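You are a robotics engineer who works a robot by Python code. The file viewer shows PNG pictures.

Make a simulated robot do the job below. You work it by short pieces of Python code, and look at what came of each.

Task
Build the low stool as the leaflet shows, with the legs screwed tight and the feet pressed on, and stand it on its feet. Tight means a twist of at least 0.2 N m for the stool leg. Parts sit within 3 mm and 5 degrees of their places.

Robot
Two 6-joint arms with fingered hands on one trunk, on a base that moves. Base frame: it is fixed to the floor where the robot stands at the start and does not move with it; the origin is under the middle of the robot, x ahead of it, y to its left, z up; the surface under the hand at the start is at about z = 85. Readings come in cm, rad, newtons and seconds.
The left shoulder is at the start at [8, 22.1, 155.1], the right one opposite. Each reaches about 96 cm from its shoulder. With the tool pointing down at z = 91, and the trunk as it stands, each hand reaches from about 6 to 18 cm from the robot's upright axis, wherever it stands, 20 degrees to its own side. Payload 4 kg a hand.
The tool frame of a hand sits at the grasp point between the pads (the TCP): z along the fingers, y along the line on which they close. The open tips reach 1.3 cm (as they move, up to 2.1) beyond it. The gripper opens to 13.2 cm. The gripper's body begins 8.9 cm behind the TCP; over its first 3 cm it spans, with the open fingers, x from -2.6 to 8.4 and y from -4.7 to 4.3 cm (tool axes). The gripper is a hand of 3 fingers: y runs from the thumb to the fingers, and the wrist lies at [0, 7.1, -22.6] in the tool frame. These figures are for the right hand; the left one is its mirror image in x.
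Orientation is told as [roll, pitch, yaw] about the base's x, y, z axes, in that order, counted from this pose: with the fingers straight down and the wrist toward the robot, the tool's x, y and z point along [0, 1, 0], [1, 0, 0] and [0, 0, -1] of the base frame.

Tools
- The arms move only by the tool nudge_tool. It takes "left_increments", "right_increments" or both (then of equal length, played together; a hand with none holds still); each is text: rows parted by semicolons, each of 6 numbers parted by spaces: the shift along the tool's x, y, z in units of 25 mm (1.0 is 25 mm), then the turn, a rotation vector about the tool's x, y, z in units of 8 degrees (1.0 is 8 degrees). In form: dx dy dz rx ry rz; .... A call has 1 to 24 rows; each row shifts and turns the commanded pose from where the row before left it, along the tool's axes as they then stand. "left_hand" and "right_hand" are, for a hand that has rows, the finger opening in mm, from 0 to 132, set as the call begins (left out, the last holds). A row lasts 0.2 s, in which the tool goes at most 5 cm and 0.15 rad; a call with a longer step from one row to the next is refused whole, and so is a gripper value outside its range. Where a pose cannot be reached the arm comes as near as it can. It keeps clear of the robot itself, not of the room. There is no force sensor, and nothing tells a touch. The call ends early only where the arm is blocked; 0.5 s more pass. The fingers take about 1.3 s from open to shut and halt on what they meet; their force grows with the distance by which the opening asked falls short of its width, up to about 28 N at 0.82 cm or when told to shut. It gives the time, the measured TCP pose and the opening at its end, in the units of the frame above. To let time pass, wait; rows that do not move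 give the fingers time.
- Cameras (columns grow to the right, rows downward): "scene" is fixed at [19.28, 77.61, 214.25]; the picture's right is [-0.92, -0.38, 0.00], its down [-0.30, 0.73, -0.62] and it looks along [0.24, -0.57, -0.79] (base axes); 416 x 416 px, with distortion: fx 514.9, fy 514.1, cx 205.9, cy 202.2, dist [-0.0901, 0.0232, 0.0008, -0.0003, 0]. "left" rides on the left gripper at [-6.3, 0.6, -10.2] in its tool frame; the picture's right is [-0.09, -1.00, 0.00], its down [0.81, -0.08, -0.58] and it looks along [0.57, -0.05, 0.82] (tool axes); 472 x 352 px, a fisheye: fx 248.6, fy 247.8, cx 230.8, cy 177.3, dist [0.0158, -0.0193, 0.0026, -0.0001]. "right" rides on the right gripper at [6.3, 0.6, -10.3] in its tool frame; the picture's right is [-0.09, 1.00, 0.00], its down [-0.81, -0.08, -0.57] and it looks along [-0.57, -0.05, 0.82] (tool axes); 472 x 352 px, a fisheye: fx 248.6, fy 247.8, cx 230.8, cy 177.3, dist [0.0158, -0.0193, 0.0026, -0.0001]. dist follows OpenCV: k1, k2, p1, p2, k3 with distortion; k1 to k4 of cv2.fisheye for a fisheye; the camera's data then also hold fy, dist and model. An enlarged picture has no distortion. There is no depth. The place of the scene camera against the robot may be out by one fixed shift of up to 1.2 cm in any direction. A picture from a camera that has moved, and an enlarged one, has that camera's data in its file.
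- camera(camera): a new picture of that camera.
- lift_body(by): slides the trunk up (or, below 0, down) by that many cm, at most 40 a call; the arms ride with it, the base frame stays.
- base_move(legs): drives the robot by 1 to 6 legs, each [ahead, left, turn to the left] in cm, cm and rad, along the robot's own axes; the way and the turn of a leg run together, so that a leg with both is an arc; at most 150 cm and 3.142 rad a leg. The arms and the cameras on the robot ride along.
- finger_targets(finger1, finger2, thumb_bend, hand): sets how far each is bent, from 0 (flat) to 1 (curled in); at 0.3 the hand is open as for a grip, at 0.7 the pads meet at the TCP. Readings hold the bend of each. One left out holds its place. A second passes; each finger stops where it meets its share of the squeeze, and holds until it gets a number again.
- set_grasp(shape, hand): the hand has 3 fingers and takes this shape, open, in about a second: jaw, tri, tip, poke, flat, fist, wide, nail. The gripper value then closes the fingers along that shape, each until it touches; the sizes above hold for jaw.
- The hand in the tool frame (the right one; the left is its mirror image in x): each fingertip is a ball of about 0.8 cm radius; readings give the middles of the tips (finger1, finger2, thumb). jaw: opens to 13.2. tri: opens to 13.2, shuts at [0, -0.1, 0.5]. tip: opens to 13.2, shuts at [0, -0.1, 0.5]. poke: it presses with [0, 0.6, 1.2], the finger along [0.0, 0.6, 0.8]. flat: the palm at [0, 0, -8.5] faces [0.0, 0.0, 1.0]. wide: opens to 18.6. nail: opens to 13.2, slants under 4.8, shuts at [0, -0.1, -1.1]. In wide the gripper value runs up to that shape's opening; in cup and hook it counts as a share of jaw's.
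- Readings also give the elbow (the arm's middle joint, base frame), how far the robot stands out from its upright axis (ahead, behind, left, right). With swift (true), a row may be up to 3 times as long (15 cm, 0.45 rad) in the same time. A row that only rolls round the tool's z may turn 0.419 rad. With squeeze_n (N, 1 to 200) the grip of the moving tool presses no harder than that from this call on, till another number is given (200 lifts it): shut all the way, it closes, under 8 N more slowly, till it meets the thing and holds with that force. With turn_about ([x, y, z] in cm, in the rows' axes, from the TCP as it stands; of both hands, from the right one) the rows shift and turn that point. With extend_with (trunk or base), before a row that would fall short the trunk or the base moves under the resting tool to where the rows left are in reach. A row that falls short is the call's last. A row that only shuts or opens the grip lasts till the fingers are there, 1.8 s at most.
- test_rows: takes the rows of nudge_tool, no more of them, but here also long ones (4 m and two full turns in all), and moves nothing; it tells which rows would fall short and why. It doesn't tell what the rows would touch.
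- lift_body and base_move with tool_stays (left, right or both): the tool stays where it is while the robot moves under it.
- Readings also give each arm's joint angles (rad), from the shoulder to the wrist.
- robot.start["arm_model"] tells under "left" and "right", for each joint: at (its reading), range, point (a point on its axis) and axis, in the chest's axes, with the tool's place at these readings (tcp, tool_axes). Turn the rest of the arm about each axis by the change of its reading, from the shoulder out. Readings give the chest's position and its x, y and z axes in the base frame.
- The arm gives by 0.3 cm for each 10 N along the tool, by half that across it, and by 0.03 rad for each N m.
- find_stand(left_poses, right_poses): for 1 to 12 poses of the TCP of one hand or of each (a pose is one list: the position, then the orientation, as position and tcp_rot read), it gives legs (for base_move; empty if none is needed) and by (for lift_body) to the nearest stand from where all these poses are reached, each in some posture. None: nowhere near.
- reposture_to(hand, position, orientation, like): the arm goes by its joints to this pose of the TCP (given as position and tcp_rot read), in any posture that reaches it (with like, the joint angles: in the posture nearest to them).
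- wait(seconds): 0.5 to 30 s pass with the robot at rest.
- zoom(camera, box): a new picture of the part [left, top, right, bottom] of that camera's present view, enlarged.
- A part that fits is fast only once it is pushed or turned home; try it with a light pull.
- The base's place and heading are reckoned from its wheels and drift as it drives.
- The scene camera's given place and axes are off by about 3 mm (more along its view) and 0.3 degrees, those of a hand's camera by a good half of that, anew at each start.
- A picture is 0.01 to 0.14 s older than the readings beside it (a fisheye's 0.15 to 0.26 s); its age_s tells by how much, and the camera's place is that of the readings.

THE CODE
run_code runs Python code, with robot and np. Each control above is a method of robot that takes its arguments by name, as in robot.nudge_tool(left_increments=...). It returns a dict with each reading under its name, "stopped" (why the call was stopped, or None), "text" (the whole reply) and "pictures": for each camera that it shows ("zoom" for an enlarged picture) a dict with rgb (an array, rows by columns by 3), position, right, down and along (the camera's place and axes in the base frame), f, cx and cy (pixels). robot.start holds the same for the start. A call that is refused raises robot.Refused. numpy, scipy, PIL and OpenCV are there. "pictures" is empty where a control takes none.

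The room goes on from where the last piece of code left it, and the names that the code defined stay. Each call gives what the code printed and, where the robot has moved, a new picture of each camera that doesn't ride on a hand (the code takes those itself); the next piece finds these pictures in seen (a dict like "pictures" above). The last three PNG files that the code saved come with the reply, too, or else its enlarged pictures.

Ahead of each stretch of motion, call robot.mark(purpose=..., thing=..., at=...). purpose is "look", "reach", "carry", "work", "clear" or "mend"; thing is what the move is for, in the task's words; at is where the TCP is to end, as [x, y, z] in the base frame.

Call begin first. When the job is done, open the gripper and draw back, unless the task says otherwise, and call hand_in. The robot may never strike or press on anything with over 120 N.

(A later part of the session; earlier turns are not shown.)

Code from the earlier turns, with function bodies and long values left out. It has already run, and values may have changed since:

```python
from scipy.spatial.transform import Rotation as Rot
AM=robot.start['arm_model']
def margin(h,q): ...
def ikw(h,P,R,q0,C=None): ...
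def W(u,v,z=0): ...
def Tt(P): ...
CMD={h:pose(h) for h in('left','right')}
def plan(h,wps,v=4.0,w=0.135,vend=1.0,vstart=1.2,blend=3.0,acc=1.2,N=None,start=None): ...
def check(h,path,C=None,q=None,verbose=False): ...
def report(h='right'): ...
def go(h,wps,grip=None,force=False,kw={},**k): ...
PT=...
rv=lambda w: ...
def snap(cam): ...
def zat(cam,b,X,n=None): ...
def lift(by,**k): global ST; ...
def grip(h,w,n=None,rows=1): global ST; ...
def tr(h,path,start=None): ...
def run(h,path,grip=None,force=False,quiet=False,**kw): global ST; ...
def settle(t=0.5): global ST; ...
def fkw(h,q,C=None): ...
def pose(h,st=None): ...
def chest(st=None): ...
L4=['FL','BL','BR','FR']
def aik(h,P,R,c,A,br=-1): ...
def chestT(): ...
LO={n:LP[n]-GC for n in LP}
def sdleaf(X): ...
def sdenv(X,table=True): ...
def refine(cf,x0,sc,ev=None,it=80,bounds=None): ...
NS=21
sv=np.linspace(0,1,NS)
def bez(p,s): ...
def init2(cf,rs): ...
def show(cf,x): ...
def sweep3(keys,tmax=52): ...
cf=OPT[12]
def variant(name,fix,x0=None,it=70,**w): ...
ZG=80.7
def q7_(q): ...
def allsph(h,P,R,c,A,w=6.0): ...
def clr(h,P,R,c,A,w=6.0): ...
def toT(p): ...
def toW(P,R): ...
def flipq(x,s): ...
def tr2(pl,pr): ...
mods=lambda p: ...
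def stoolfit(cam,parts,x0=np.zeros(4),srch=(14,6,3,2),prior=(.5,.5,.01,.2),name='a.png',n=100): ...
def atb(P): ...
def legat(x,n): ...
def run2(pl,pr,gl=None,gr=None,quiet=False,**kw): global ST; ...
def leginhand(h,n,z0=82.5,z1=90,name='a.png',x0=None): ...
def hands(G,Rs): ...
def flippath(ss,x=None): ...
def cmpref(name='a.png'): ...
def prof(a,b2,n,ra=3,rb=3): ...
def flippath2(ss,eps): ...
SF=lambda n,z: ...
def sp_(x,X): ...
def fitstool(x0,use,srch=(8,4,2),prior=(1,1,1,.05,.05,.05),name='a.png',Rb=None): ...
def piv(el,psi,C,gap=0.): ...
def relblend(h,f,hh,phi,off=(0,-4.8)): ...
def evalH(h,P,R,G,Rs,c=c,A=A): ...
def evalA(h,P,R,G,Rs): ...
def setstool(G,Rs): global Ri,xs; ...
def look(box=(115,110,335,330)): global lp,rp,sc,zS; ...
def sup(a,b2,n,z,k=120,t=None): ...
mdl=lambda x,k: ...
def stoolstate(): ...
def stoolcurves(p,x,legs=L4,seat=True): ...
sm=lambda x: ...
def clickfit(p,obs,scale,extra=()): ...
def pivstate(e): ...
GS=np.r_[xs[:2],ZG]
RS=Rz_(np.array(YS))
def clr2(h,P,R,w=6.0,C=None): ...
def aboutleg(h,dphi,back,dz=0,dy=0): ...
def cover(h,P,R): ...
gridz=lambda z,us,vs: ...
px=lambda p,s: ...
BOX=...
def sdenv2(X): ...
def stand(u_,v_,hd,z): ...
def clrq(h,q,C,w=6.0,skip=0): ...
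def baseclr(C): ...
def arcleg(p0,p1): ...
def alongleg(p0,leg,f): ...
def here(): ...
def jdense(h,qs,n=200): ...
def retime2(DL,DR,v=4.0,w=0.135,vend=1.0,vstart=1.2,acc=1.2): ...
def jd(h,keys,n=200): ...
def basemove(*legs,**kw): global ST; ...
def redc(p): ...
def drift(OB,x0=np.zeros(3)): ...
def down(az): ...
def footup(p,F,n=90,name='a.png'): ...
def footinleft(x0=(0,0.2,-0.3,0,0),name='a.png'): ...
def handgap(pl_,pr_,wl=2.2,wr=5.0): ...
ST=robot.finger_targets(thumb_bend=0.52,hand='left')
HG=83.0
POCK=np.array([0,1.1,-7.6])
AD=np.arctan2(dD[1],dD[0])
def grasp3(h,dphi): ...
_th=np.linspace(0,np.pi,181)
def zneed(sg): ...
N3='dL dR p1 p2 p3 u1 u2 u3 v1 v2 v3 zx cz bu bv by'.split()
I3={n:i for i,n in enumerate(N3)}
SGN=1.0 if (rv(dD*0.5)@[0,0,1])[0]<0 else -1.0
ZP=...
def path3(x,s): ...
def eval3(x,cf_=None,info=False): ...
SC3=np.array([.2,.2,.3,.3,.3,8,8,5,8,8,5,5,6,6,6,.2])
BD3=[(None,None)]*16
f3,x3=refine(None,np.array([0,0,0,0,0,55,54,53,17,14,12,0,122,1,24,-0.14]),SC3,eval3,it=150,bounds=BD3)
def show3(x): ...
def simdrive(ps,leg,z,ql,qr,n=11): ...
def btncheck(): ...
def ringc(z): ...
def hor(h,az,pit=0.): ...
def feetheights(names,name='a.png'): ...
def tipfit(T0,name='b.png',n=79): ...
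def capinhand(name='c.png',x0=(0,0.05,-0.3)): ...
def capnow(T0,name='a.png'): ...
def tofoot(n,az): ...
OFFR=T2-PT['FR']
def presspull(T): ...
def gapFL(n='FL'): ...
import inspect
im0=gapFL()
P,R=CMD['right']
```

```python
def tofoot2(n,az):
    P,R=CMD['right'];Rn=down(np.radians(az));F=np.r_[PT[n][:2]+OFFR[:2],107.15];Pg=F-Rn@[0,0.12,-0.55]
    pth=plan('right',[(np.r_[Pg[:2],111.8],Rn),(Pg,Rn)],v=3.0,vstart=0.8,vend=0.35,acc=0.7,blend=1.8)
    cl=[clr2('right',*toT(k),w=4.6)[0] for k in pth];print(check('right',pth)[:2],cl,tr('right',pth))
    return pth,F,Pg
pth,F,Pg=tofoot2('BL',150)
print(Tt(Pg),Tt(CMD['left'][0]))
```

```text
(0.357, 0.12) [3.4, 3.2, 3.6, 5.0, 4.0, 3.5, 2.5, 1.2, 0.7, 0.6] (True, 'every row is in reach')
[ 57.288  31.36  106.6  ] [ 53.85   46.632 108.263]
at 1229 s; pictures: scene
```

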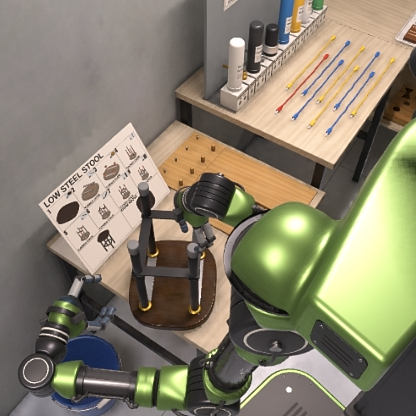

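```python
print([round(handgap(CMD['left'],k,6.2,4.6),1) for k in pth])
robot.mark(purpose='mend',thing='foot (press it again)',at=atb(Pg));run('right',pth);settle();TB=capnow(F)
lp=snap('left');im=gapFL('BL')
```

```text
[np.float64(21.1), np.float64(19.7), np.float64(17.6), np.float64(15.2), np.float64(12.9), np.float64(10.8), np.float64(9.4), np.float64(9.4), np.float64(9.3), np.float64(9.3)]
right t=1231.6 tab [ 57.098  31.574 106.52 ] yaw_t 161.9 err [-0.19   0.214 -0.08 ] [-0.004  0.001 -0.002] w 4.65 chest z 153.63 stopped: None
fit {0: (88, 0.48)}
foot top [ 57.134  31.44  107.251] axis [-0.  0.  1.] dims [1.56  2.92  1.355] scene shift [-0.069  0.331  0.099]
   in tool [ 0.085 -0.091 -0.721]
at 1232 s; pictures: scene, a.png
```

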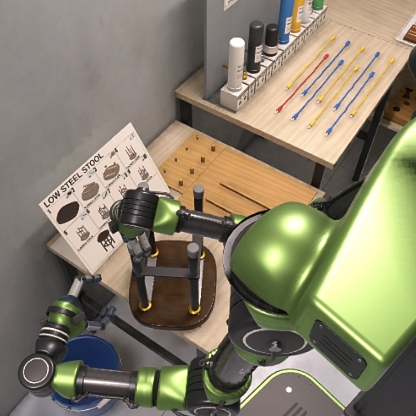

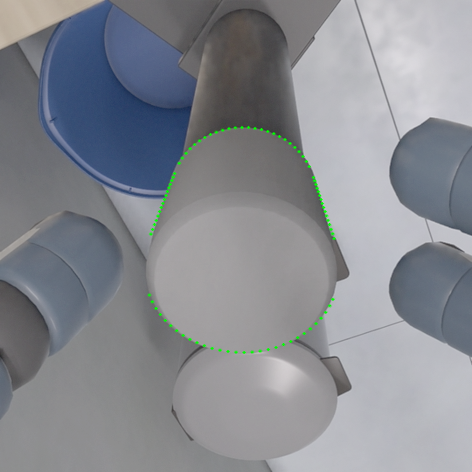

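```python
im0=gapFL('BL')
P,R=CMD['right'];P=P+R@np.array([0.05,-0.2,0])
run('right',[(P,R)],grip=0,squeeze_n=24)
settle(0.8);z0=pose('right')[0][2];report('right')
go('right',[(np.r_[P[:2],z0-1.2],R)],v=0.35,vstart=0.25,vend=0.15,acc=0.2);settle();report('right')
im1=gapFL('BL')
```

```text
right t=1232.8 tab [ 57.177  31.295 106.53 ] yaw_t 161.9 err [-0.285  0.044 -0.07 ] [-0.002  0.001 -0.002] w 3.21 chest z 153.63 stopped: None
right t=1233.9 tab [ 57.228  31.338 106.41 ] yaw_t 162.0 err [-0.234  0.088 -0.19 ] [-0.003  0.003  0.   ] w 2.3 chest z 153.71 stopped: None
right t=1235.3 tab [ 57.371  31.425 106.18 ] yaw_t 162.0 err [-0.091  0.175  0.97 ] [ 0.001 -0.003  0.   ] w 2.36 chest z 153.64 stopped: None
right t=1235.8 tab [ 57.384  31.418 106.17 ] yaw_t 162.0 err [-0.079  0.168  0.96 ] [ 0.001 -0.003  0.   ] w 2.36 chest z 153.62 stopped: None
at 1236 s; pictures: scene, 3825_zoom.png, 3832_zoom.png
```

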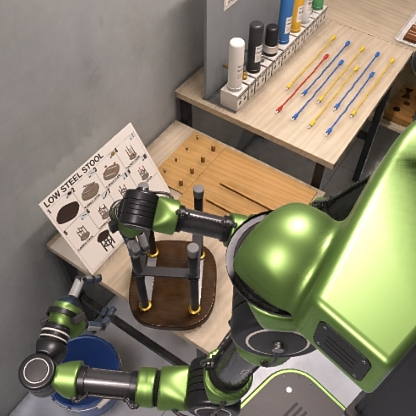

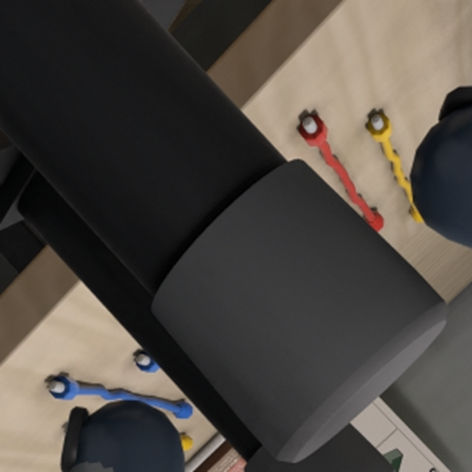

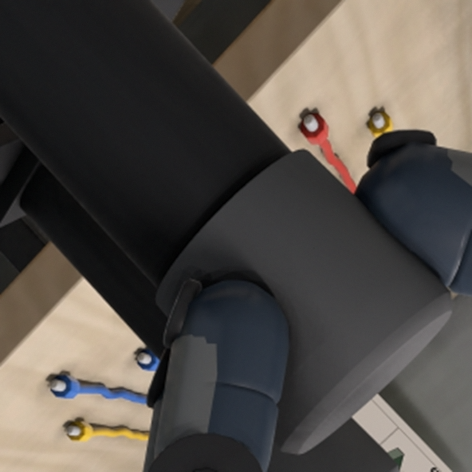

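```python
robot.mark(purpose='mend',thing='foot (light pull test)',at=atb(np.r_[P[:2],106.5]))
go('right',[(np.r_[P[:2],106.72],R)],v=0.5,vstart=0.3,vend=0.2,acc=0.2);settle();report('right')
im2=gapFL('BL')
```

```text
right t=1236.8 tab [ 57.323  31.372 106.34 ] yaw_t 162.0 err [-0.14   0.122 -0.38 ] [-0.001  0.007  0.   ] w 2.3 chest z 153.73 stopped: None
right t=1237.3 tab [ 57.325  31.362 106.36 ] yaw_t 162.0 err [-0.137  0.112 -0.36 ] [-0.002  0.005  0.   ] w 2.28 chest z 153.75 stopped: None
at 1237 s; pictures: scene, 3837_zoom.png
```

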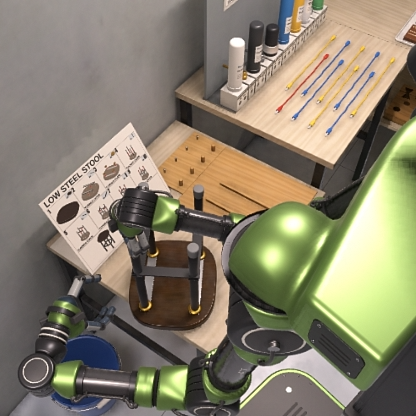

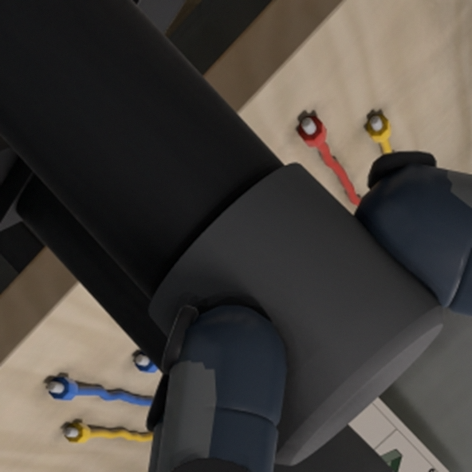

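```python
robot.mark(purpose='clear',thing='foot',at=atb(np.r_[P[:2],106.4]))
go('right',[(np.r_[P[:2],106.42],R)],v=0.5,vstart=0.3,vend=0.2,acc=0.2)
grip('right',48)
settle();report('right');report('left');print(here(),chestT()[0])
show3(x3)
print(AM['right']['range'],AM['left']['range'])
print(BOX)
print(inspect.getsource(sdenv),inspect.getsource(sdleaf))
print(AD,SGN,NS,sv,ZP[::10],_th[::10])
```

```text
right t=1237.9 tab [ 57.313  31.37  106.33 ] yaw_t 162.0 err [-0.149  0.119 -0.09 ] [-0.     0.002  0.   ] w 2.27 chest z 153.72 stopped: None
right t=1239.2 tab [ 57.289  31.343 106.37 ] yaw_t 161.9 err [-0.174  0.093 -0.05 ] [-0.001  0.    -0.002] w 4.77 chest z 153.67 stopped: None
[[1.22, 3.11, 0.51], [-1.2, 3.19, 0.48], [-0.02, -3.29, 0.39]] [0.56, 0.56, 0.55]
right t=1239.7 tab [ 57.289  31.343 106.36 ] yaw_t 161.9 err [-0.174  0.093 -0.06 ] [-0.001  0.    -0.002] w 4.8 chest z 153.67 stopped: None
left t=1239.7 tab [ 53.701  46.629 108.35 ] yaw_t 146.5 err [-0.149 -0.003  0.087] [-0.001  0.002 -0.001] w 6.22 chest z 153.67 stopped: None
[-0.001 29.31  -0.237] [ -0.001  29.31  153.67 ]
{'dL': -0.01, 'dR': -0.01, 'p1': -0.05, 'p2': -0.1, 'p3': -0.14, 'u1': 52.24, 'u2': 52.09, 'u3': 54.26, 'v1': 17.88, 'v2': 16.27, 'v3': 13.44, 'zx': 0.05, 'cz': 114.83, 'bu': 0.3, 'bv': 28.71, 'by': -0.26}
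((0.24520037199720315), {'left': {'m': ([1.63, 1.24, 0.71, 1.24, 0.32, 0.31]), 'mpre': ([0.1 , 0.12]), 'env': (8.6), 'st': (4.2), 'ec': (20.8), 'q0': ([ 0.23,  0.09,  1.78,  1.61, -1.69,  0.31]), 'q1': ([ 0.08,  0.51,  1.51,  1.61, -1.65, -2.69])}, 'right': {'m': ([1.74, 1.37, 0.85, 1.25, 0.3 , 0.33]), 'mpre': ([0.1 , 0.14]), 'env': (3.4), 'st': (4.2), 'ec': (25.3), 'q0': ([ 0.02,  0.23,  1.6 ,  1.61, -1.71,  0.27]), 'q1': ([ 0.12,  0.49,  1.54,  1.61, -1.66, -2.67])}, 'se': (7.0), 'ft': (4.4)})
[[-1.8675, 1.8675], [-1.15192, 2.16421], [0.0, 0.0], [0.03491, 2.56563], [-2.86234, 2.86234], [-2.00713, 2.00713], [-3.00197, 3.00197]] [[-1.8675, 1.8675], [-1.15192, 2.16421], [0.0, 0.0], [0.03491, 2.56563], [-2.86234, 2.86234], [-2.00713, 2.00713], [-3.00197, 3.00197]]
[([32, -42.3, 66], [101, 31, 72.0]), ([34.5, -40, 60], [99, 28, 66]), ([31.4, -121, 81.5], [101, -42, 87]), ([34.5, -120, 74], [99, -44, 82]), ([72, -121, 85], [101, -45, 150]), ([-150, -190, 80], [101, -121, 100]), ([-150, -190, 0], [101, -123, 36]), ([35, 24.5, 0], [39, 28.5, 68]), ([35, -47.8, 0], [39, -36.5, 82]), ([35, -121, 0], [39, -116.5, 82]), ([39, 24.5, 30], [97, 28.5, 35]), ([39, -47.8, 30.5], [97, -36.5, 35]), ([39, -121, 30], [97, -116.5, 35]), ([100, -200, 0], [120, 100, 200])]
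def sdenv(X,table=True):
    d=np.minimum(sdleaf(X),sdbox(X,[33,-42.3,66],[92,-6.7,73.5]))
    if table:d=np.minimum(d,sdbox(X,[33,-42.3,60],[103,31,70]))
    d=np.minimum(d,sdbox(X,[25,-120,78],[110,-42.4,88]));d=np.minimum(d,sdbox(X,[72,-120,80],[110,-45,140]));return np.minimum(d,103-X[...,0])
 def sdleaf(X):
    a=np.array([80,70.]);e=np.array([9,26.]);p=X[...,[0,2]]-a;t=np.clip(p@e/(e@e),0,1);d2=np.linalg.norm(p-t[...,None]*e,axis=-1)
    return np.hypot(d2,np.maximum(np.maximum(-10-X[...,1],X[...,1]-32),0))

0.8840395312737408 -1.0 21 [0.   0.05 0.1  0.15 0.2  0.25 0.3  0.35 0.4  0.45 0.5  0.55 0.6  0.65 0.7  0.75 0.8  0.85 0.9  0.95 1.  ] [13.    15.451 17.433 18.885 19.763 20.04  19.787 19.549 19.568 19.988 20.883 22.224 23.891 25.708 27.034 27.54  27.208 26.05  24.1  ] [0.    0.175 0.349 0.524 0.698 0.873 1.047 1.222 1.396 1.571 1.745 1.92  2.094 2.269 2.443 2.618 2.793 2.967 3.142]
at 1240 s; pictures: scene
```

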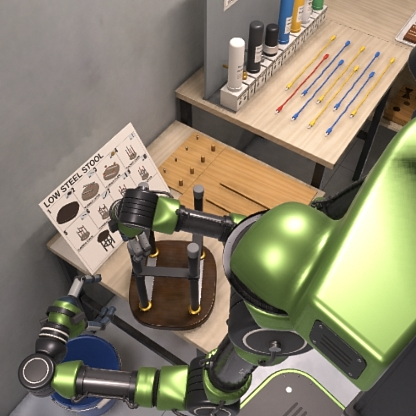

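```python
hb=here();BD4=list(BD3)
BD4[I3['bu']]=(hb[0]-1e-3,hb[0]+1e-3);BD4[I3['bv']]=(29.0,29.001);BD4[I3['by']]=(hb[2]-1e-4,hb[2]+1e-4)
x4=x3.copy();x4[I3['bu']]=hb[0];x4[I3['bv']]=29.0;x4[I3['by']]=hb[2]
f4,x4=refine(None,x4,SC3,eval3,bounds=BD4);print(f4);show3(x4)
G4,R4=path3(x4[None],sv);G4=G4[0];R4=R4[0]
for h,i in(('left',0),('right',1)):
    pg,Rg=grasp3(h,np.array(x4[i]));print(h,pg,Rg)
    P_=np.r_[GS[:2],ZG]+RS@pg;R_=RS@Rg;print(' TCP',P_,'z',R_[:,2],'y',R_[:,1],'wrist',P_+R_@[0,7.1,-22.6])
print(G4[-1],R4[-1],[ (n,(G4[-1]+R4[-1]@np.r_[LO[n],107.1-ZG]).round(1)) for n in L4])
print(ST['right_joint angles'],ST['left_joint angles'],GS,LO)
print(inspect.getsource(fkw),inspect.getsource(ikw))
```

```text
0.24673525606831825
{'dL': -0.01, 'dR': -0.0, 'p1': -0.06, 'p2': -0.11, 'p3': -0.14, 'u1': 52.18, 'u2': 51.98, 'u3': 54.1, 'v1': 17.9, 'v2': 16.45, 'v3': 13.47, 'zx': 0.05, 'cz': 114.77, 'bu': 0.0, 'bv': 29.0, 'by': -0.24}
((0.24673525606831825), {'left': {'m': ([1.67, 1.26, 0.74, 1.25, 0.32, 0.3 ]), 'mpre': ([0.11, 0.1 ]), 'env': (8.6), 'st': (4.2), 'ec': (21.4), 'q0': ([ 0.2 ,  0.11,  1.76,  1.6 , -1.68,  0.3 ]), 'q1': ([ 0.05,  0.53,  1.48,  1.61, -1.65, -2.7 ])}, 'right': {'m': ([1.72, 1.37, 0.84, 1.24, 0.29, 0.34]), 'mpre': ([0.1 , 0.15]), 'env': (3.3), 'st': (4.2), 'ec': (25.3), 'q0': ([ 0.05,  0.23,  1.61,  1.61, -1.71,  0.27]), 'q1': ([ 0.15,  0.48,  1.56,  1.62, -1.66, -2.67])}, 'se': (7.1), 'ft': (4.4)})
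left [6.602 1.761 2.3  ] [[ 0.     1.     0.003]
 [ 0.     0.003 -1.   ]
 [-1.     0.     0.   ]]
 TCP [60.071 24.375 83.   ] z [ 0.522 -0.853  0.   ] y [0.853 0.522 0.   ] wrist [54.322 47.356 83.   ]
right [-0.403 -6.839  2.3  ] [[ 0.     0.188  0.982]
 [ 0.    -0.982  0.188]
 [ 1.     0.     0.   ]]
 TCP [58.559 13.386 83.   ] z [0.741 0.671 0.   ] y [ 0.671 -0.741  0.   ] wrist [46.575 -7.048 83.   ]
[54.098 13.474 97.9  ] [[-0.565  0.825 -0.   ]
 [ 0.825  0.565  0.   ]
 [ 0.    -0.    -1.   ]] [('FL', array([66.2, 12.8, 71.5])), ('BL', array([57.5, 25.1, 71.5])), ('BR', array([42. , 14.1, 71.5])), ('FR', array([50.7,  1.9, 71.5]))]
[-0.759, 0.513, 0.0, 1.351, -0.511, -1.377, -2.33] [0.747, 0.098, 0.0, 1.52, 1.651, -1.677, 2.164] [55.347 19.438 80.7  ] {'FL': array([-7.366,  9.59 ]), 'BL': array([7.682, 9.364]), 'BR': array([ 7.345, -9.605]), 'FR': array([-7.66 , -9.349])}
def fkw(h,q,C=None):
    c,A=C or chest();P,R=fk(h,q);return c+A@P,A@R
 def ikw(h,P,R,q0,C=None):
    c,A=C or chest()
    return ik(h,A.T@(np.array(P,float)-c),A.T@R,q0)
at 1240 s; pictures: none, as the robot has not moved
```

```python
x4[0]=0;x4[1]=0;CZ=114.8
Clow=stand(hb[0],29.0,hb[2],CZ)
def legT(h): return np.r_[GS[:2],ZG]+RS@np.r_[LO[cf[h]],HG-ZG]
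def hugpose(h,dphi=0.,inhand=POCK,L=None):
    Rg=grasp3(h,np.array(dphi))[1];R_=RS@Rg;return (legT(h) if L is None else L)-R_@np.array(inhand),R_
for h in('left','right'):
    for dphi in(0,0.15,0.3,0.45):
        for lz in(4,6,8):
            P_,R_=hugpose(h,dphi,(0,0,lz));q=aik(h,P_,R_,*Clow)[0];q7=q7_(q)
            cl=np.array([clrq(h,q7,stand(hb[0],29.0,hb[2],z),w=7) for z in np.arange(CZ,155,2.0)]).min(0)
            print(h,dphi,lz,q.round(2),round(margin(h,q7),2),cl)
```

```text
left 0 4 [ 0.48 -0.01  1.85  1.68 -1.93  0.3 ] 0.07 [ 0.6 10.2 44.3]
left 0 6 [ 0.53 -0.02  1.87  1.7  -1.98  0.3 ] 0.02 [ 2.6 10.5 44.2]
left 0 8 [ 0.58 -0.04  1.88  1.71 -2.03  0.31] -0.03 [ 4.6 11.1 44.2]
left 0.15 4 [ 0.46 -0.12  1.97  1.63 -1.77  0.29] 0.23 [ 0.  10.1 44.1]
left 0.15 6 [ 0.51 -0.14  1.99  1.65 -1.83  0.29] 0.18 [ 1.9 10.3 44.2]
left 0.15 8 [ 0.57 -0.16  2.01  1.66 -1.88  0.29] 0.13 [ 3.8 10.7 44.2]
left 0.3 4 [ 0.42 -0.22  2.06  1.58 -1.59  0.27] 0.42 [-0.7 10.  44.4]
left 0.3 6 [ 0.47 -0.25  2.09  1.59 -1.64  0.27] 0.36 [ 1.1 10.1 44.6]
left 0.3 8 [ 0.53 -0.29  2.12  1.61 -1.7   0.27] 0.31 [ 3.  10.3 44.8]
left 0.45 4 [ 0.34 -0.32  2.14  1.52 -1.37  0.26] 0.42 [-1.4  9.9 45. ]
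left 0.45 6 [ 0.39 -0.36  2.18  1.53 -1.42  0.25] 0.39 [ 0.2  9.9 45.4]
left 0.45 8 [ 0.45 -0.41  2.21  1.55 -1.48  0.23] 0.36 [ 2.  10.1 45.8]
right 0 4 [ 0.29  0.12  1.7   1.67 -1.95  0.27] 0.06 [ 1.8  4.8 45.1]
right 0 6 [ 0.34  0.1   1.72  1.69 -1.99  0.28] 0.01 [ 3.7  4.9 45. ]
right 0 8 [ 0.39  0.09  1.74  1.71 -2.04  0.29] -0.03 [ 5.6  5.2 44.9]
right 0.15 4 [ 0.28  0.01  1.83  1.63 -1.79  0.28] 0.22 [ 1.2  5.4 44.4]
right 0.15 6 [ 0.33 -0.01  1.86  1.65 -1.84  0.29] 0.17 [ 3.1  5.7 44.3]
right 0.15 8 [ 0.38 -0.03  1.88  1.66 -1.88  0.29] 0.12 [ 5.1  5.7 44.3]
right 0.3 4 [ 0.25 -0.09  1.94  1.58 -1.61  0.28] 0.39 [ 0.6  5.7 44.2]
right 0.3 6 [ 0.3  -0.12  1.97  1.6  -1.66  0.28] 0.35 [ 2.5  5.8 44.2]
right 0.3 8 [ 0.35 -0.15  2.    1.61 -1.71  0.28] 0.3 [ 4.4  6.1 44.2]
right 0.45 4 [ 0.19 -0.19  2.04  1.53 -1.41  0.28] 0.53 [-0.1  5.9 44.3]
right 0.45 6 [ 0.23 -0.23  2.07  1.54 -1.45  0.27] 0.49 [ 1.7  6.3 44.5]
right 0.45 8 [ 0.28 -0.27  2.1   1.55 -1.5   0.27] 0.46 [ 3.6  7.1 44.7]
at 1240 s; pictures: none, as the robot has not moved
```

```python
QW={}
for h in('left','right'):
    P_,R_=hugpose(h,0.2,(0,0,8.5));QW[h]=q7_(aik(h,P_,R_,*Clow)[0]);print(h,QW[h],P_)
Cn=chest();CnT=chestT()
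qr0=ikw('right',*CMD['right'],np.array(ST['right_joint angles']))[0];ql0=ikw('left',*CMD['left'],np.array(ST['left_joint angles']))[0]
P,R=CMD['right']
qr1=ikw('right',P+[0,0,2.5],R,qr0)[0];qr2=ikw('right',P+[0,0,6]+W(-0.5,-1,0),R,qr0)[0]
qmid=0.5*(qr2+QW['right']);qmid[1]+=0.12;qmid[3]+=0.12
QR=jdense('right',[qr0,qr1,qr2,qmid,QW['right']],240)
s_l=np.clip((np.linspace(0,1,240)-0.2)/0.8,0,1);s_l=s_l*s_l*(3-2*s_l)
QL=ql0[None]+(QW['left']-ql0)[None]*s_l[:,None]
DR=[fkw('right',q) for q in QR];DL=[fkw('left',q) for q in QL];DR[0]=CMD['right'];DL[0]=CMD['left']
pl_,pr_=retime2(DL,DR,v=4.0,w=0.14,vstart=0.8)
print(len(pl_))
for i in range(0,240,12):
    print(i,Tt(DR[i][0]).round(1),clrq('right',QR[i],CnT,w=4.8),round(margin('right',QR[i]),2),'|',Tt(DL[i][0]).round(1),clrq('left',QL[i],CnT,w=6.2),round(handgap(DL[i],DR[i],6.2,4.8),1))
print(tr2(pl_,pr_))
```

```text
left [ 0.578 -0.208  0.     2.052  1.649 -1.84   0.287] [51.195 37.602 83.   ]
right [ 0.384 -0.079  0.     1.928  1.651 -1.842  0.291] [46.343  3.152 83.   ]
32
0 [ 57.5  31.3 106.4] [0.5, 28.7, 84.9] 0.64 | [ 53.9  46.6 108.3] [11.7, 36.0, 82.0] 9.3
12 [ 57.   30.3 112.2] [3.9, 31.9, 90.3] 0.5 | [ 53.9  46.6 108.3] [11.7, 36.0, 82.0] 10.8
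24 [ 57.1  29.7 114.2] [5.7, 32.9, 90.4] 0.46 | [ 53.9  46.6 108.3] [11.7, 36.0, 82.0] 11.5
36 [ 57.3  29.4 115.5] [7.1, 33.5, 90.2] 0.44 | [ 53.9  46.6 108.3] [11.7, 36.0, 82.0] 12.0
48 [ 57.6  29.2 116.5] [8.1, 33.9, 89.9] 0.42 | [ 53.9  46.6 108.3] [11.7, 36.0, 82.0] 12.5
60 [ 57.9  29.  117.6] [9.3, 34.2, 89.5] 0.4 | [ 53.9  46.6 108.2] [11.6, 35.9, 82.0] 13.2
72 [ 58.3  28.7 119. ] [10.3, 34.6, 89.0] 0.39 | [ 53.9  46.3 108.1] [11.4, 35.7, 81.9] 14.1
84 [ 58.8  27.9 120.5] [11.6, 35.1, 88.6] 0.37 | [ 54.  46. 108.] [10.9, 35.5, 81.9] 15.5
96 [ 59.2  26.6 122.2] [13.1, 35.8, 88.0] 0.36 | [ 54.2  45.6 108. ] [10.5, 35.5, 82.1] 17.1
108 [ 59.5  24.8 123.9] [14.3, 36.6, 87.5] 0.35 | [ 54.4  45.1 108.2] [10.0, 35.4, 82.2] 19.2
120 [ 59.6  22.6 125.2] [14.7, 37.6, 87.0] 0.34 | [ 54.7  44.6 108.7] [9.6, 35.6, 82.8] 21.1
132 [ 59.4  20.4 126.1] [15.3, 38.6, 86.6] 0.32 | [ 54.9  43.9 109.6] [9.3, 36.2, 83.1] 21.9
144 [ 59.   18.1 126.6] [14.8, 38.7, 86.1] 0.3 | [ 55.   43.1 110.9] [9.3, 36.0, 83.0] 22.6
156 [ 58.3  15.7 126.9] [14.4, 39.1, 85.6] 0.29 | [ 54.9  42.3 112.5] [9.7, 36.2, 83.0] 23.2
168 [ 57.3  13.4 126.7] [13.9, 39.9, 85.0] 0.27 | [ 54.6  41.4 114.3] [10.4, 36.9, 83.0] 23.5
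180 [ 56.1  11.1 126.3] [13.7, 40.7, 84.5] 0.25 | [ 54.   40.5 116.1] [11.2, 38.0, 83.0] 23.9
192 [ 54.5   9.  125.7] [13.9, 41.0, 84.1] 0.23 | [ 53.3  39.6 117.9] [12.0, 39.0, 83.1] 24.3
204 [ 52.8   7.2 124.8] [14.3, 41.5, 83.7] 0.22 | [ 52.5  38.9 119.5] [12.9, 40.3, 83.1] 24.7
216 [ 50.7   5.6 123.8] [14.7, 42.2, 83.4] 0.2 | [ 51.8  38.3 120.7] [13.8, 41.4, 83.2] 25.3
228 [ 48.5   4.3 122.7] [15.0, 41.2, 83.1] 0.18 | [ 51.3  37.9 121.5] [14.5, 42.2, 83.2] 26.1
every row is in reach
left fingertips at the last pose, as now bent (base frame): [[63.4, 24.7, 123.0], [63.3, 24.7, 120.6], [56.4, 20.9, 121.8]]
right fingertips at the last pose, as now bent (base frame): [[48.0, -11.7, 123.0], [48.1, -11.8, 120.6], [46.1, -5.6, 121.8]]
at 1240 s; pictures: scene
```

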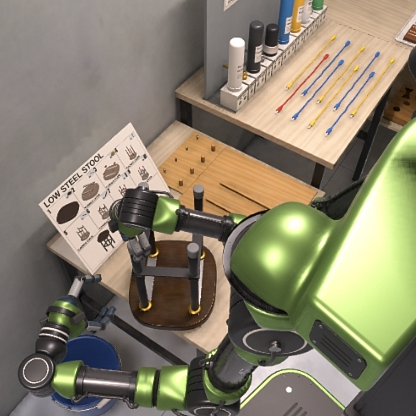

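```python
print([clr2('right',*toT(k),w=4.8)[0] for k in pr_[:6]],[Tt(k[0]).round(2) for k in pr_[:5]])
assert min(clr2('right',*toT(k),w=4.8)[0] for k in pr_[:6])>0.4
robot.mark(purpose='reach',thing='stool (legs, to turn it over)',at=atb(pr_[-1][0]))
run2(pl_,pr_,gl=64,gr=64)
print(ST['left_joint angles'],ST['right_joint angles'])
```

```text
[0.8, 2.4, 5.3, 6.9, 7.8, 8.5] [array([ 57.54,  31.29, 107.84]), array([ 57.21,  30.94, 110.33]), array([ 57.08,  29.86, 113.67]), array([ 57.29,  29.42, 115.26]), array([ 57.48,  29.26, 116.13])]
left t=1248.0 tab [ 51.008  37.906 121.83 ] yaw_t 43.6 err [-0.121  0.086  0.068] [0.001 0.    0.003] w 6.33 chest z 153.73 stopped: None
right t=1248.0 tab [ 46.217   3.487 121.68 ] yaw_t -59.6 err [-0.045  0.034 -0.101] [ 0.002 -0.002 -0.002] w 6.35 chest z 153.73 stopped: None
[0.597, -0.213, 0.0, 2.059, 1.655, -1.854, 0.29] [0.379, -0.093, 0.0, 1.946, 1.648, -1.834, 0.293]
at 1248 s; pictures: scene
```

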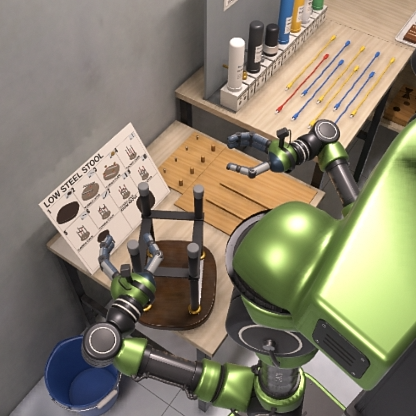

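```python
setstool(np.r_[GS[:2],ZG],RS);look((90,150,260,340))
c_,A_=chestT()
for h in('left','right'):
    print(h,np.array([clrq(h,np.array(ST[h+'_joint angles']),(np.r_[c_[:2],z],A_),w=6.4) for z in np.arange(CZ,154,1.0)]).min(0))
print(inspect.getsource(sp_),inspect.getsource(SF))
```

```text
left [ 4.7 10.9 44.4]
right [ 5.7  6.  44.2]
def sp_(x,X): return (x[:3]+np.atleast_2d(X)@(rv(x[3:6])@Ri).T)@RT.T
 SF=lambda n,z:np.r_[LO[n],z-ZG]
at 1248 s; pictures: a.png, b.png
```

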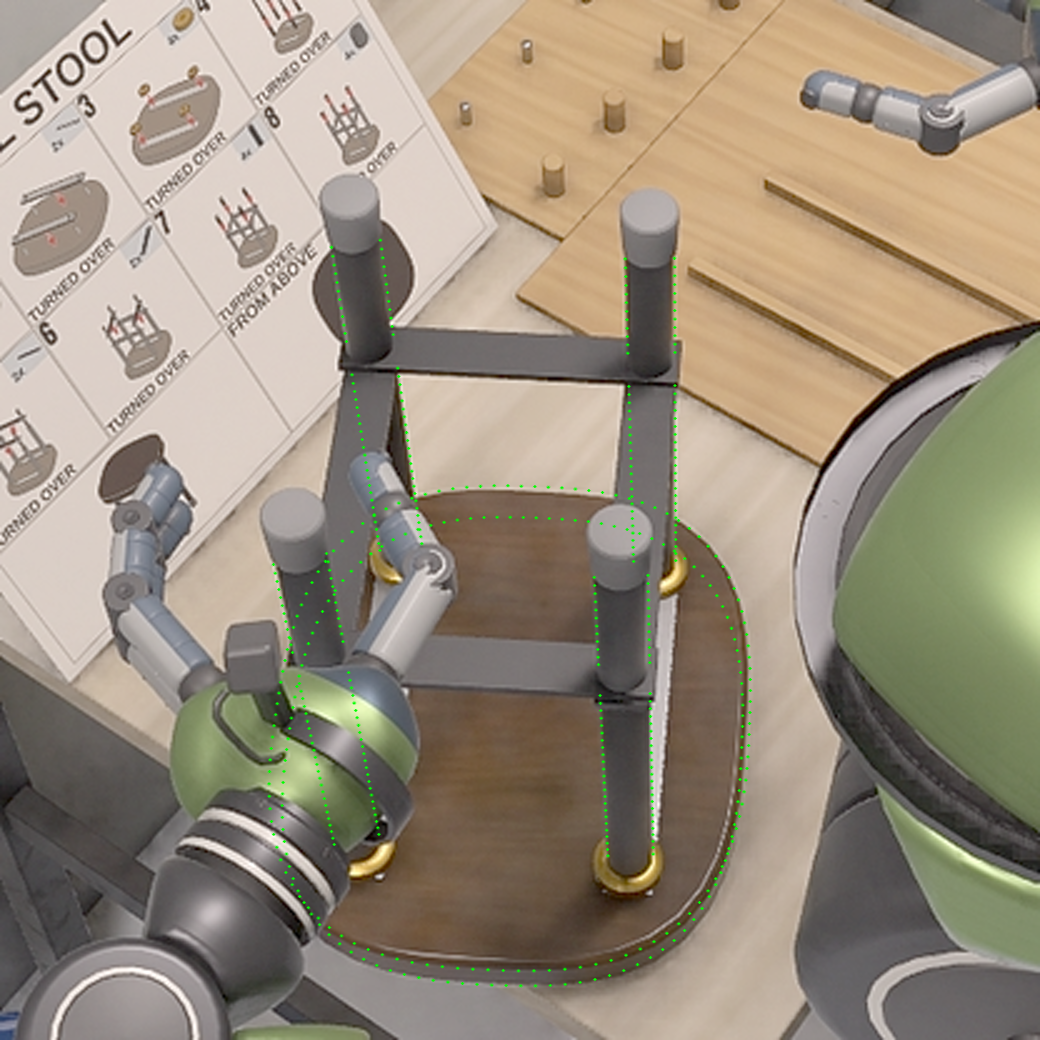

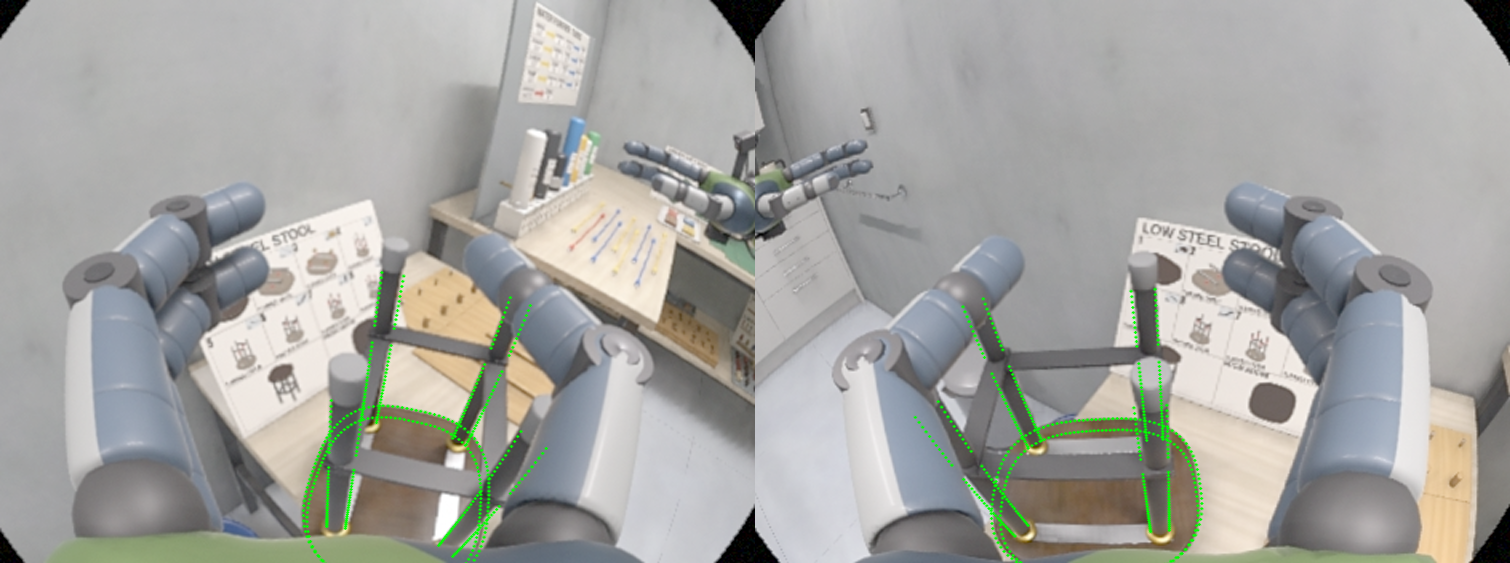

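```python
by=83.0-0.5*(pose('left')[0][2]+pose('right')[0][2])
robot.mark(purpose='reach',thing='stool (legs, to turn it over)',at=atb(CMD['right'][0]+[0,0,by]))
lift(float(by));settle();report('left');report('right');print(here(),ST['left_joint angles'],ST['right_joint angles'])
look((90,150,260,340))
```

```text
right t=1253.1 tab [45.989  3.493 82.97 ] yaw_t -59.5 err [-0.273  0.04  -0.056] [-0.001  0.    -0.001] w 6.35 chest z 114.93 stopped: None
left t=1253.7 tab [50.727 37.919 83.17 ] yaw_t 43.6 err [-0.403  0.099  0.163] [0.001 0.    0.003] w 6.33 chest z 114.94 stopped: None
right t=1253.7 tab [46.001  3.485 82.95 ] yaw_t -59.5 err [-0.261  0.032 -0.076] [-0.001  0.    -0.001] w 6.35 chest z 114.94 stopped: None
[-0.346 28.998 -0.237] [0.597, -0.215, 0.0, 2.063, 1.656, -1.854, 0.291] [0.377, -0.093, 0.0, 1.948, 1.648, -1.834, 0.295]
at 1254 s; pictures: scene, a.png, b.png
```

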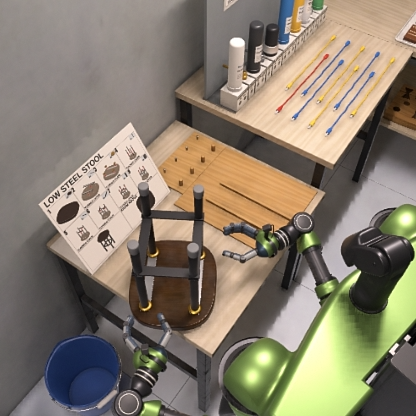

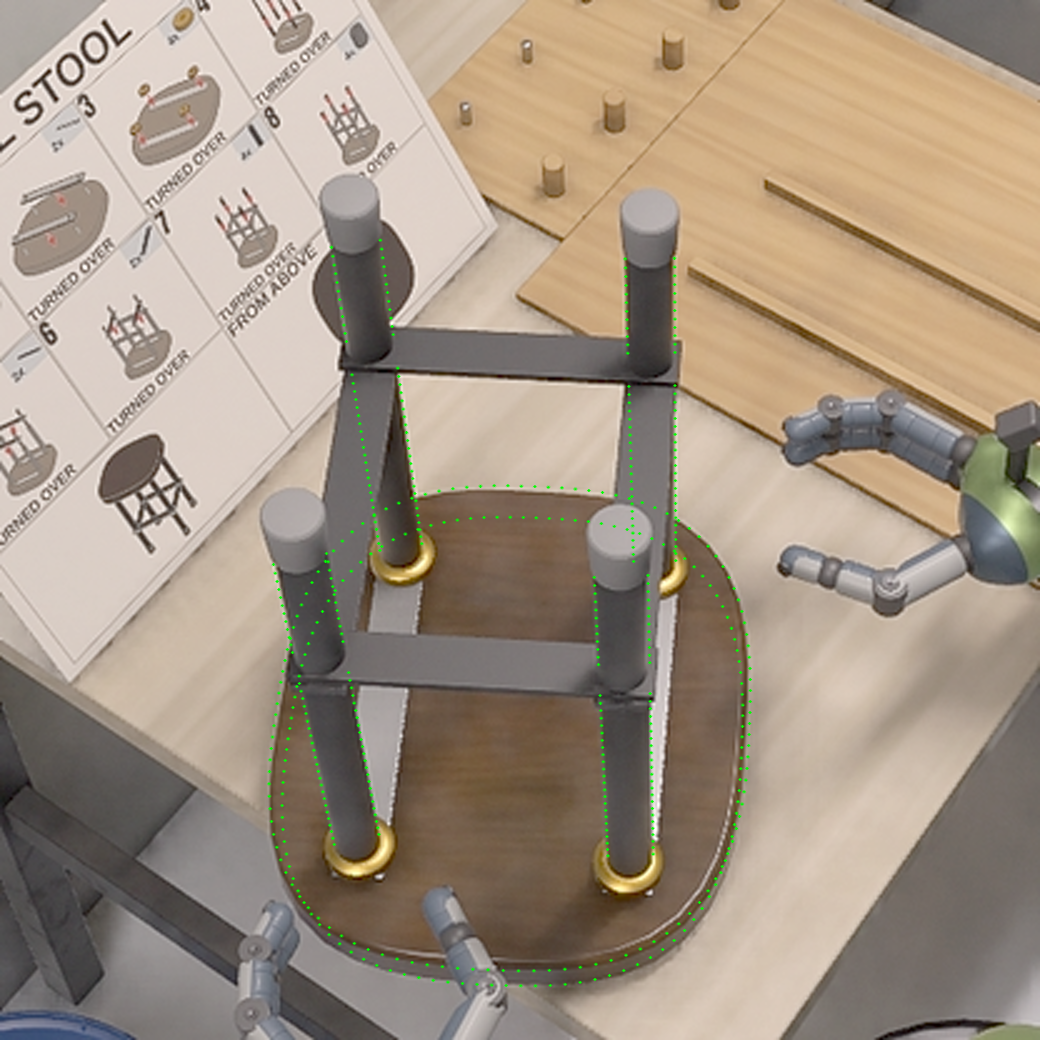

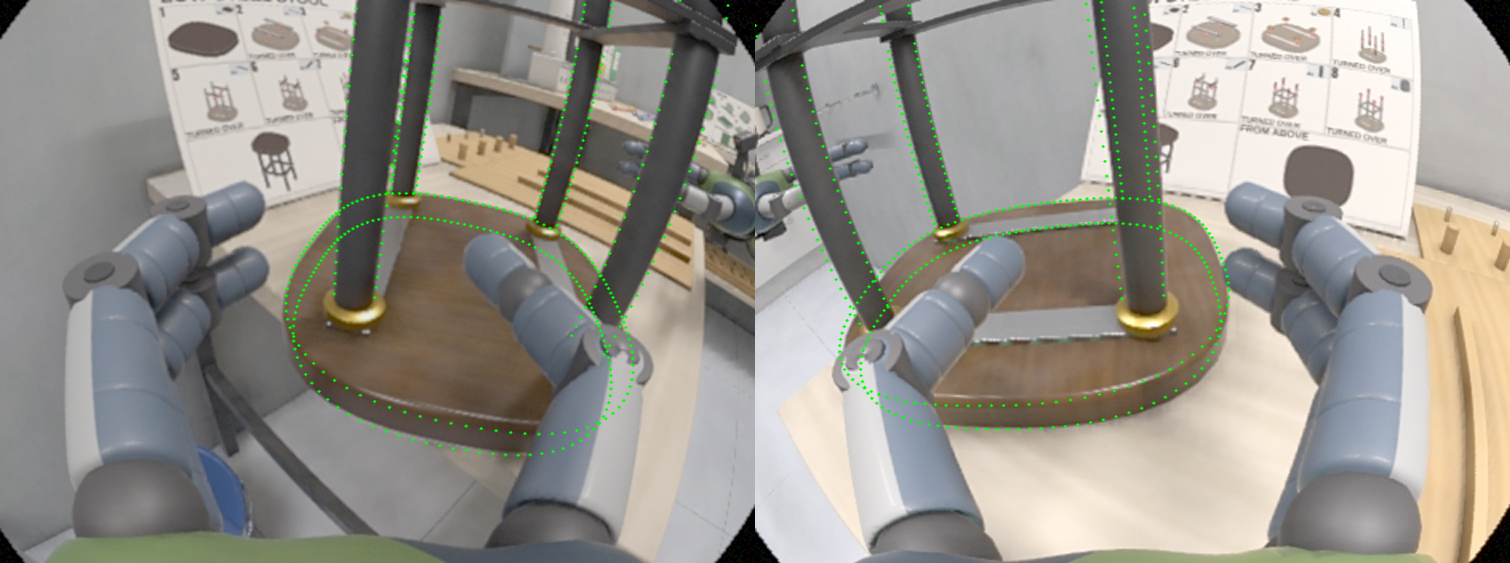

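```python
xl,c0=stoolfit('left',[('BL',76,84,True),('BL',84,90,False),('FR',76,90,True),('FL',79,91,False)],name='a.png',n=130,srch=(10,5,3,2))
xr,c0=stoolfit('right',[('FR',76,84,True),('FR',84,90,False),('BL',76,90,True),('FL',77,91,False)],name='b.png',n=130,srch=(10,5,3,2))
LM={}
for h,x_ in(('left',xl),('right',xr)):
    X=np.r_[PT[cf[h]][:2],83.];LM[h]=Tt(c0+(X-c0)@rv([0,0,x_[2]]).T+[x_[0],x_[1],x_[3]]);print(h,LM[h],legT(h))
print(np.linalg.norm((LM['left']-LM['right'])[:2]))
```

```text
fit {0: (92, 0.27), 1: (80, 0.13), 2: (92, 0.25), 3: (80, 0.01)}
left fit [ 0.019 -0.054 -0.002  0.223] tab [ 0.03  -0.048  0.   ]
fit {0: (84, 0.29), 1: (80, 0.27), 2: (92, 0.25), 3: (80, 0.25)}
right fit [ 0.149 -0.232  0.001 -0.047] tab [ 0.194 -0.196  0.   ]
left [57.089 31.379 83.223] [57.039 31.43  83.   ]
right [53.865  7.272 82.953] [53.665  7.469 83.   ]
24.32198699114229
at 1254 s; pictures: a.png, b.png
```

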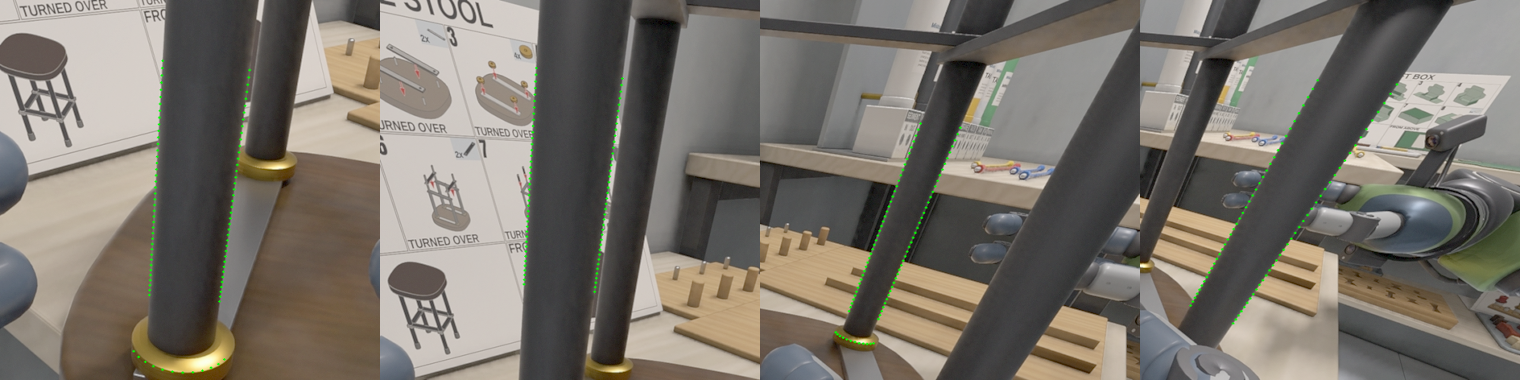

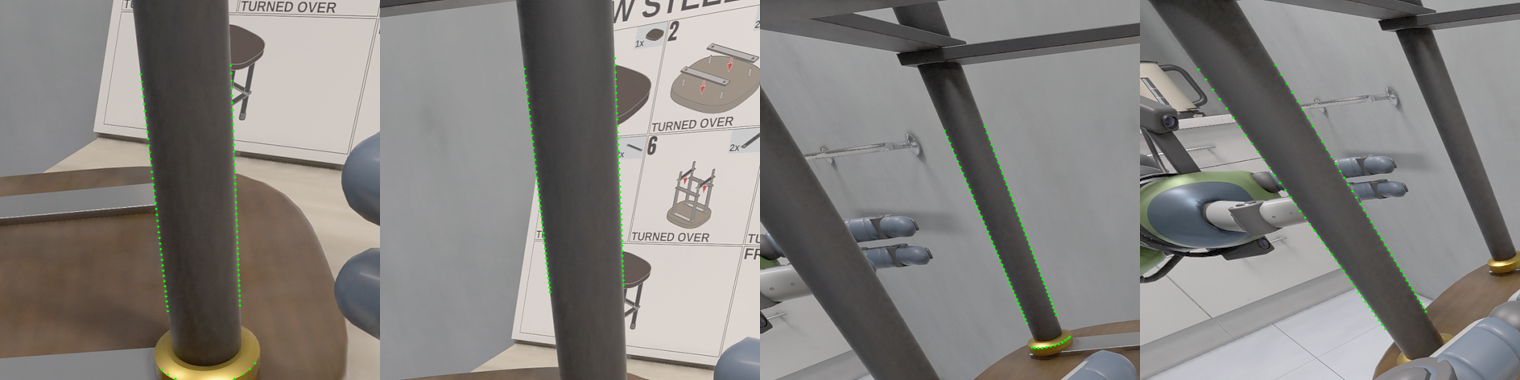

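```python
E0={h:Tt(pose(h)[0]-CMD[h][0]) for h in CMD};print(E0)
OFFH={h:np.r_[(LM[h]-legT(h))[:2],0]-E0[h] for h in CMD};print(OFFH)
DG=np.array([0,np.sin(np.radians(40)),-np.cos(np.radians(40))])
PRE=POCK-1.15*DG;print(PRE)
def appr(h):
    D=[];P0,R0=toT(CMD[h]);L=legT(h)+OFFH[h];in0=R0.T@(L-P0)
    dR=Rot.from_matrix(R0@hugpose(h,0.2)[1].T).as_rotvec()
    for s in np.linspace(0,1,100):
        R_=rv(dR*(1-s))@hugpose(h,0.2*(1-s))[1];inh=in0*(1-s)+PRE*s;inh[:2]=in0[:2]*max(0,1-2*s)+PRE[:2]*min(1,2*s)
        D.append(toW(L-R_@inh,R_))
    D[0]=CMD[h];return D
pl_,pr_=retime2(appr('left'),appr('right'),v=2.0,vstart=0.8,vend=0.4,acc=0.5)
print(len(pl_),check('left',pl_)[:2],check('right',pr_)[:2],tr2(pl_,pr_).split('\n')[0])
for h,p_ in(('left',pl_),('right',pr_)):print(h,[clr2(h,*toT(k),w=6.4)[:2] for k in p_])
print(handgap(pl_[-1],pr_[-1],6.4,6.4))
```

```text
{'left': array([-0.403,  0.099,  0.163]), 'right': array([-0.261,  0.032, -0.076])}
{'left': array([ 0.452, -0.15 , -0.163]), 'right': array([ 0.461, -0.229,  0.076])}
[ 0.     0.361 -6.719]
10 (0.177, 0.05) (0.185, 0.05) every row is in reach
left [(5.8, 10.6), (4.5, 10.3), (3.0, 10.0), (1.9, 9.7), (1.5, 9.1), (2.1, 8.8), (2.1, 8.8), (1.4, 8.6), (0.5, 8.6), (-0.2, 8.4)]
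right [(5.4, 5.8), (4.2, 5.8), (2.8, 5.5), (1.9, 5.0), (1.5, 4.8), (2.0, 4.9), (2.1, 4.4), (1.4, 4.1), (0.6, 4.0), (-0.0, 3.9)]
6.066030160530195
at 1254 s; pictures: scene
```

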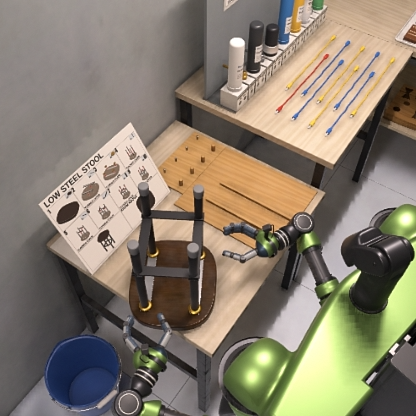

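```python
robot.mark(purpose='reach',thing='stool (legs, to turn it over)',at=atb(pr_[-1][0]))
run2(pl_,pr_);settle();report('left');report('right')
look((90,150,260,340))
for h in CMD:
    P_,R_=toT(pose(h));print(h,'leg in tool',R_.T@(LM[h]-P_))
```

```text
left t=1256.1 tab [60.474 25.425 82.83 ] yaw_t 32.1 err [-0.271  0.035 -0.007] [-0.003  0.006  0.001] w 6.33 chest z 115.04 stopped: None
right t=1256.1 tab [58.618 12.027 82.92 ] yaw_t -48.1 err [-0.261  0.025 -0.156] [ 0.     0.004 -0.001] w 6.35 chest z 115.04 stopped: None
left t=1256.6 tab [60.43  25.435 82.86 ] yaw_t 32.1 err [-0.314  0.045  0.023] [-0.001  0.004  0.001] w 6.33 chest z 115.04 stopped: None
right t=1256.6 tab [58.616 12.036 82.94 ] yaw_t -48.1 err [-0.263  0.034 -0.136] [-0.001  0.003 -0.001] w 6.35 chest z 115.04 stopped: None
left leg in tool [-0.359  0.323 -6.812]
right leg in tool [-0.005  0.373 -6.718]
at 1257 s; pictures: scene, a.png, b.png
```

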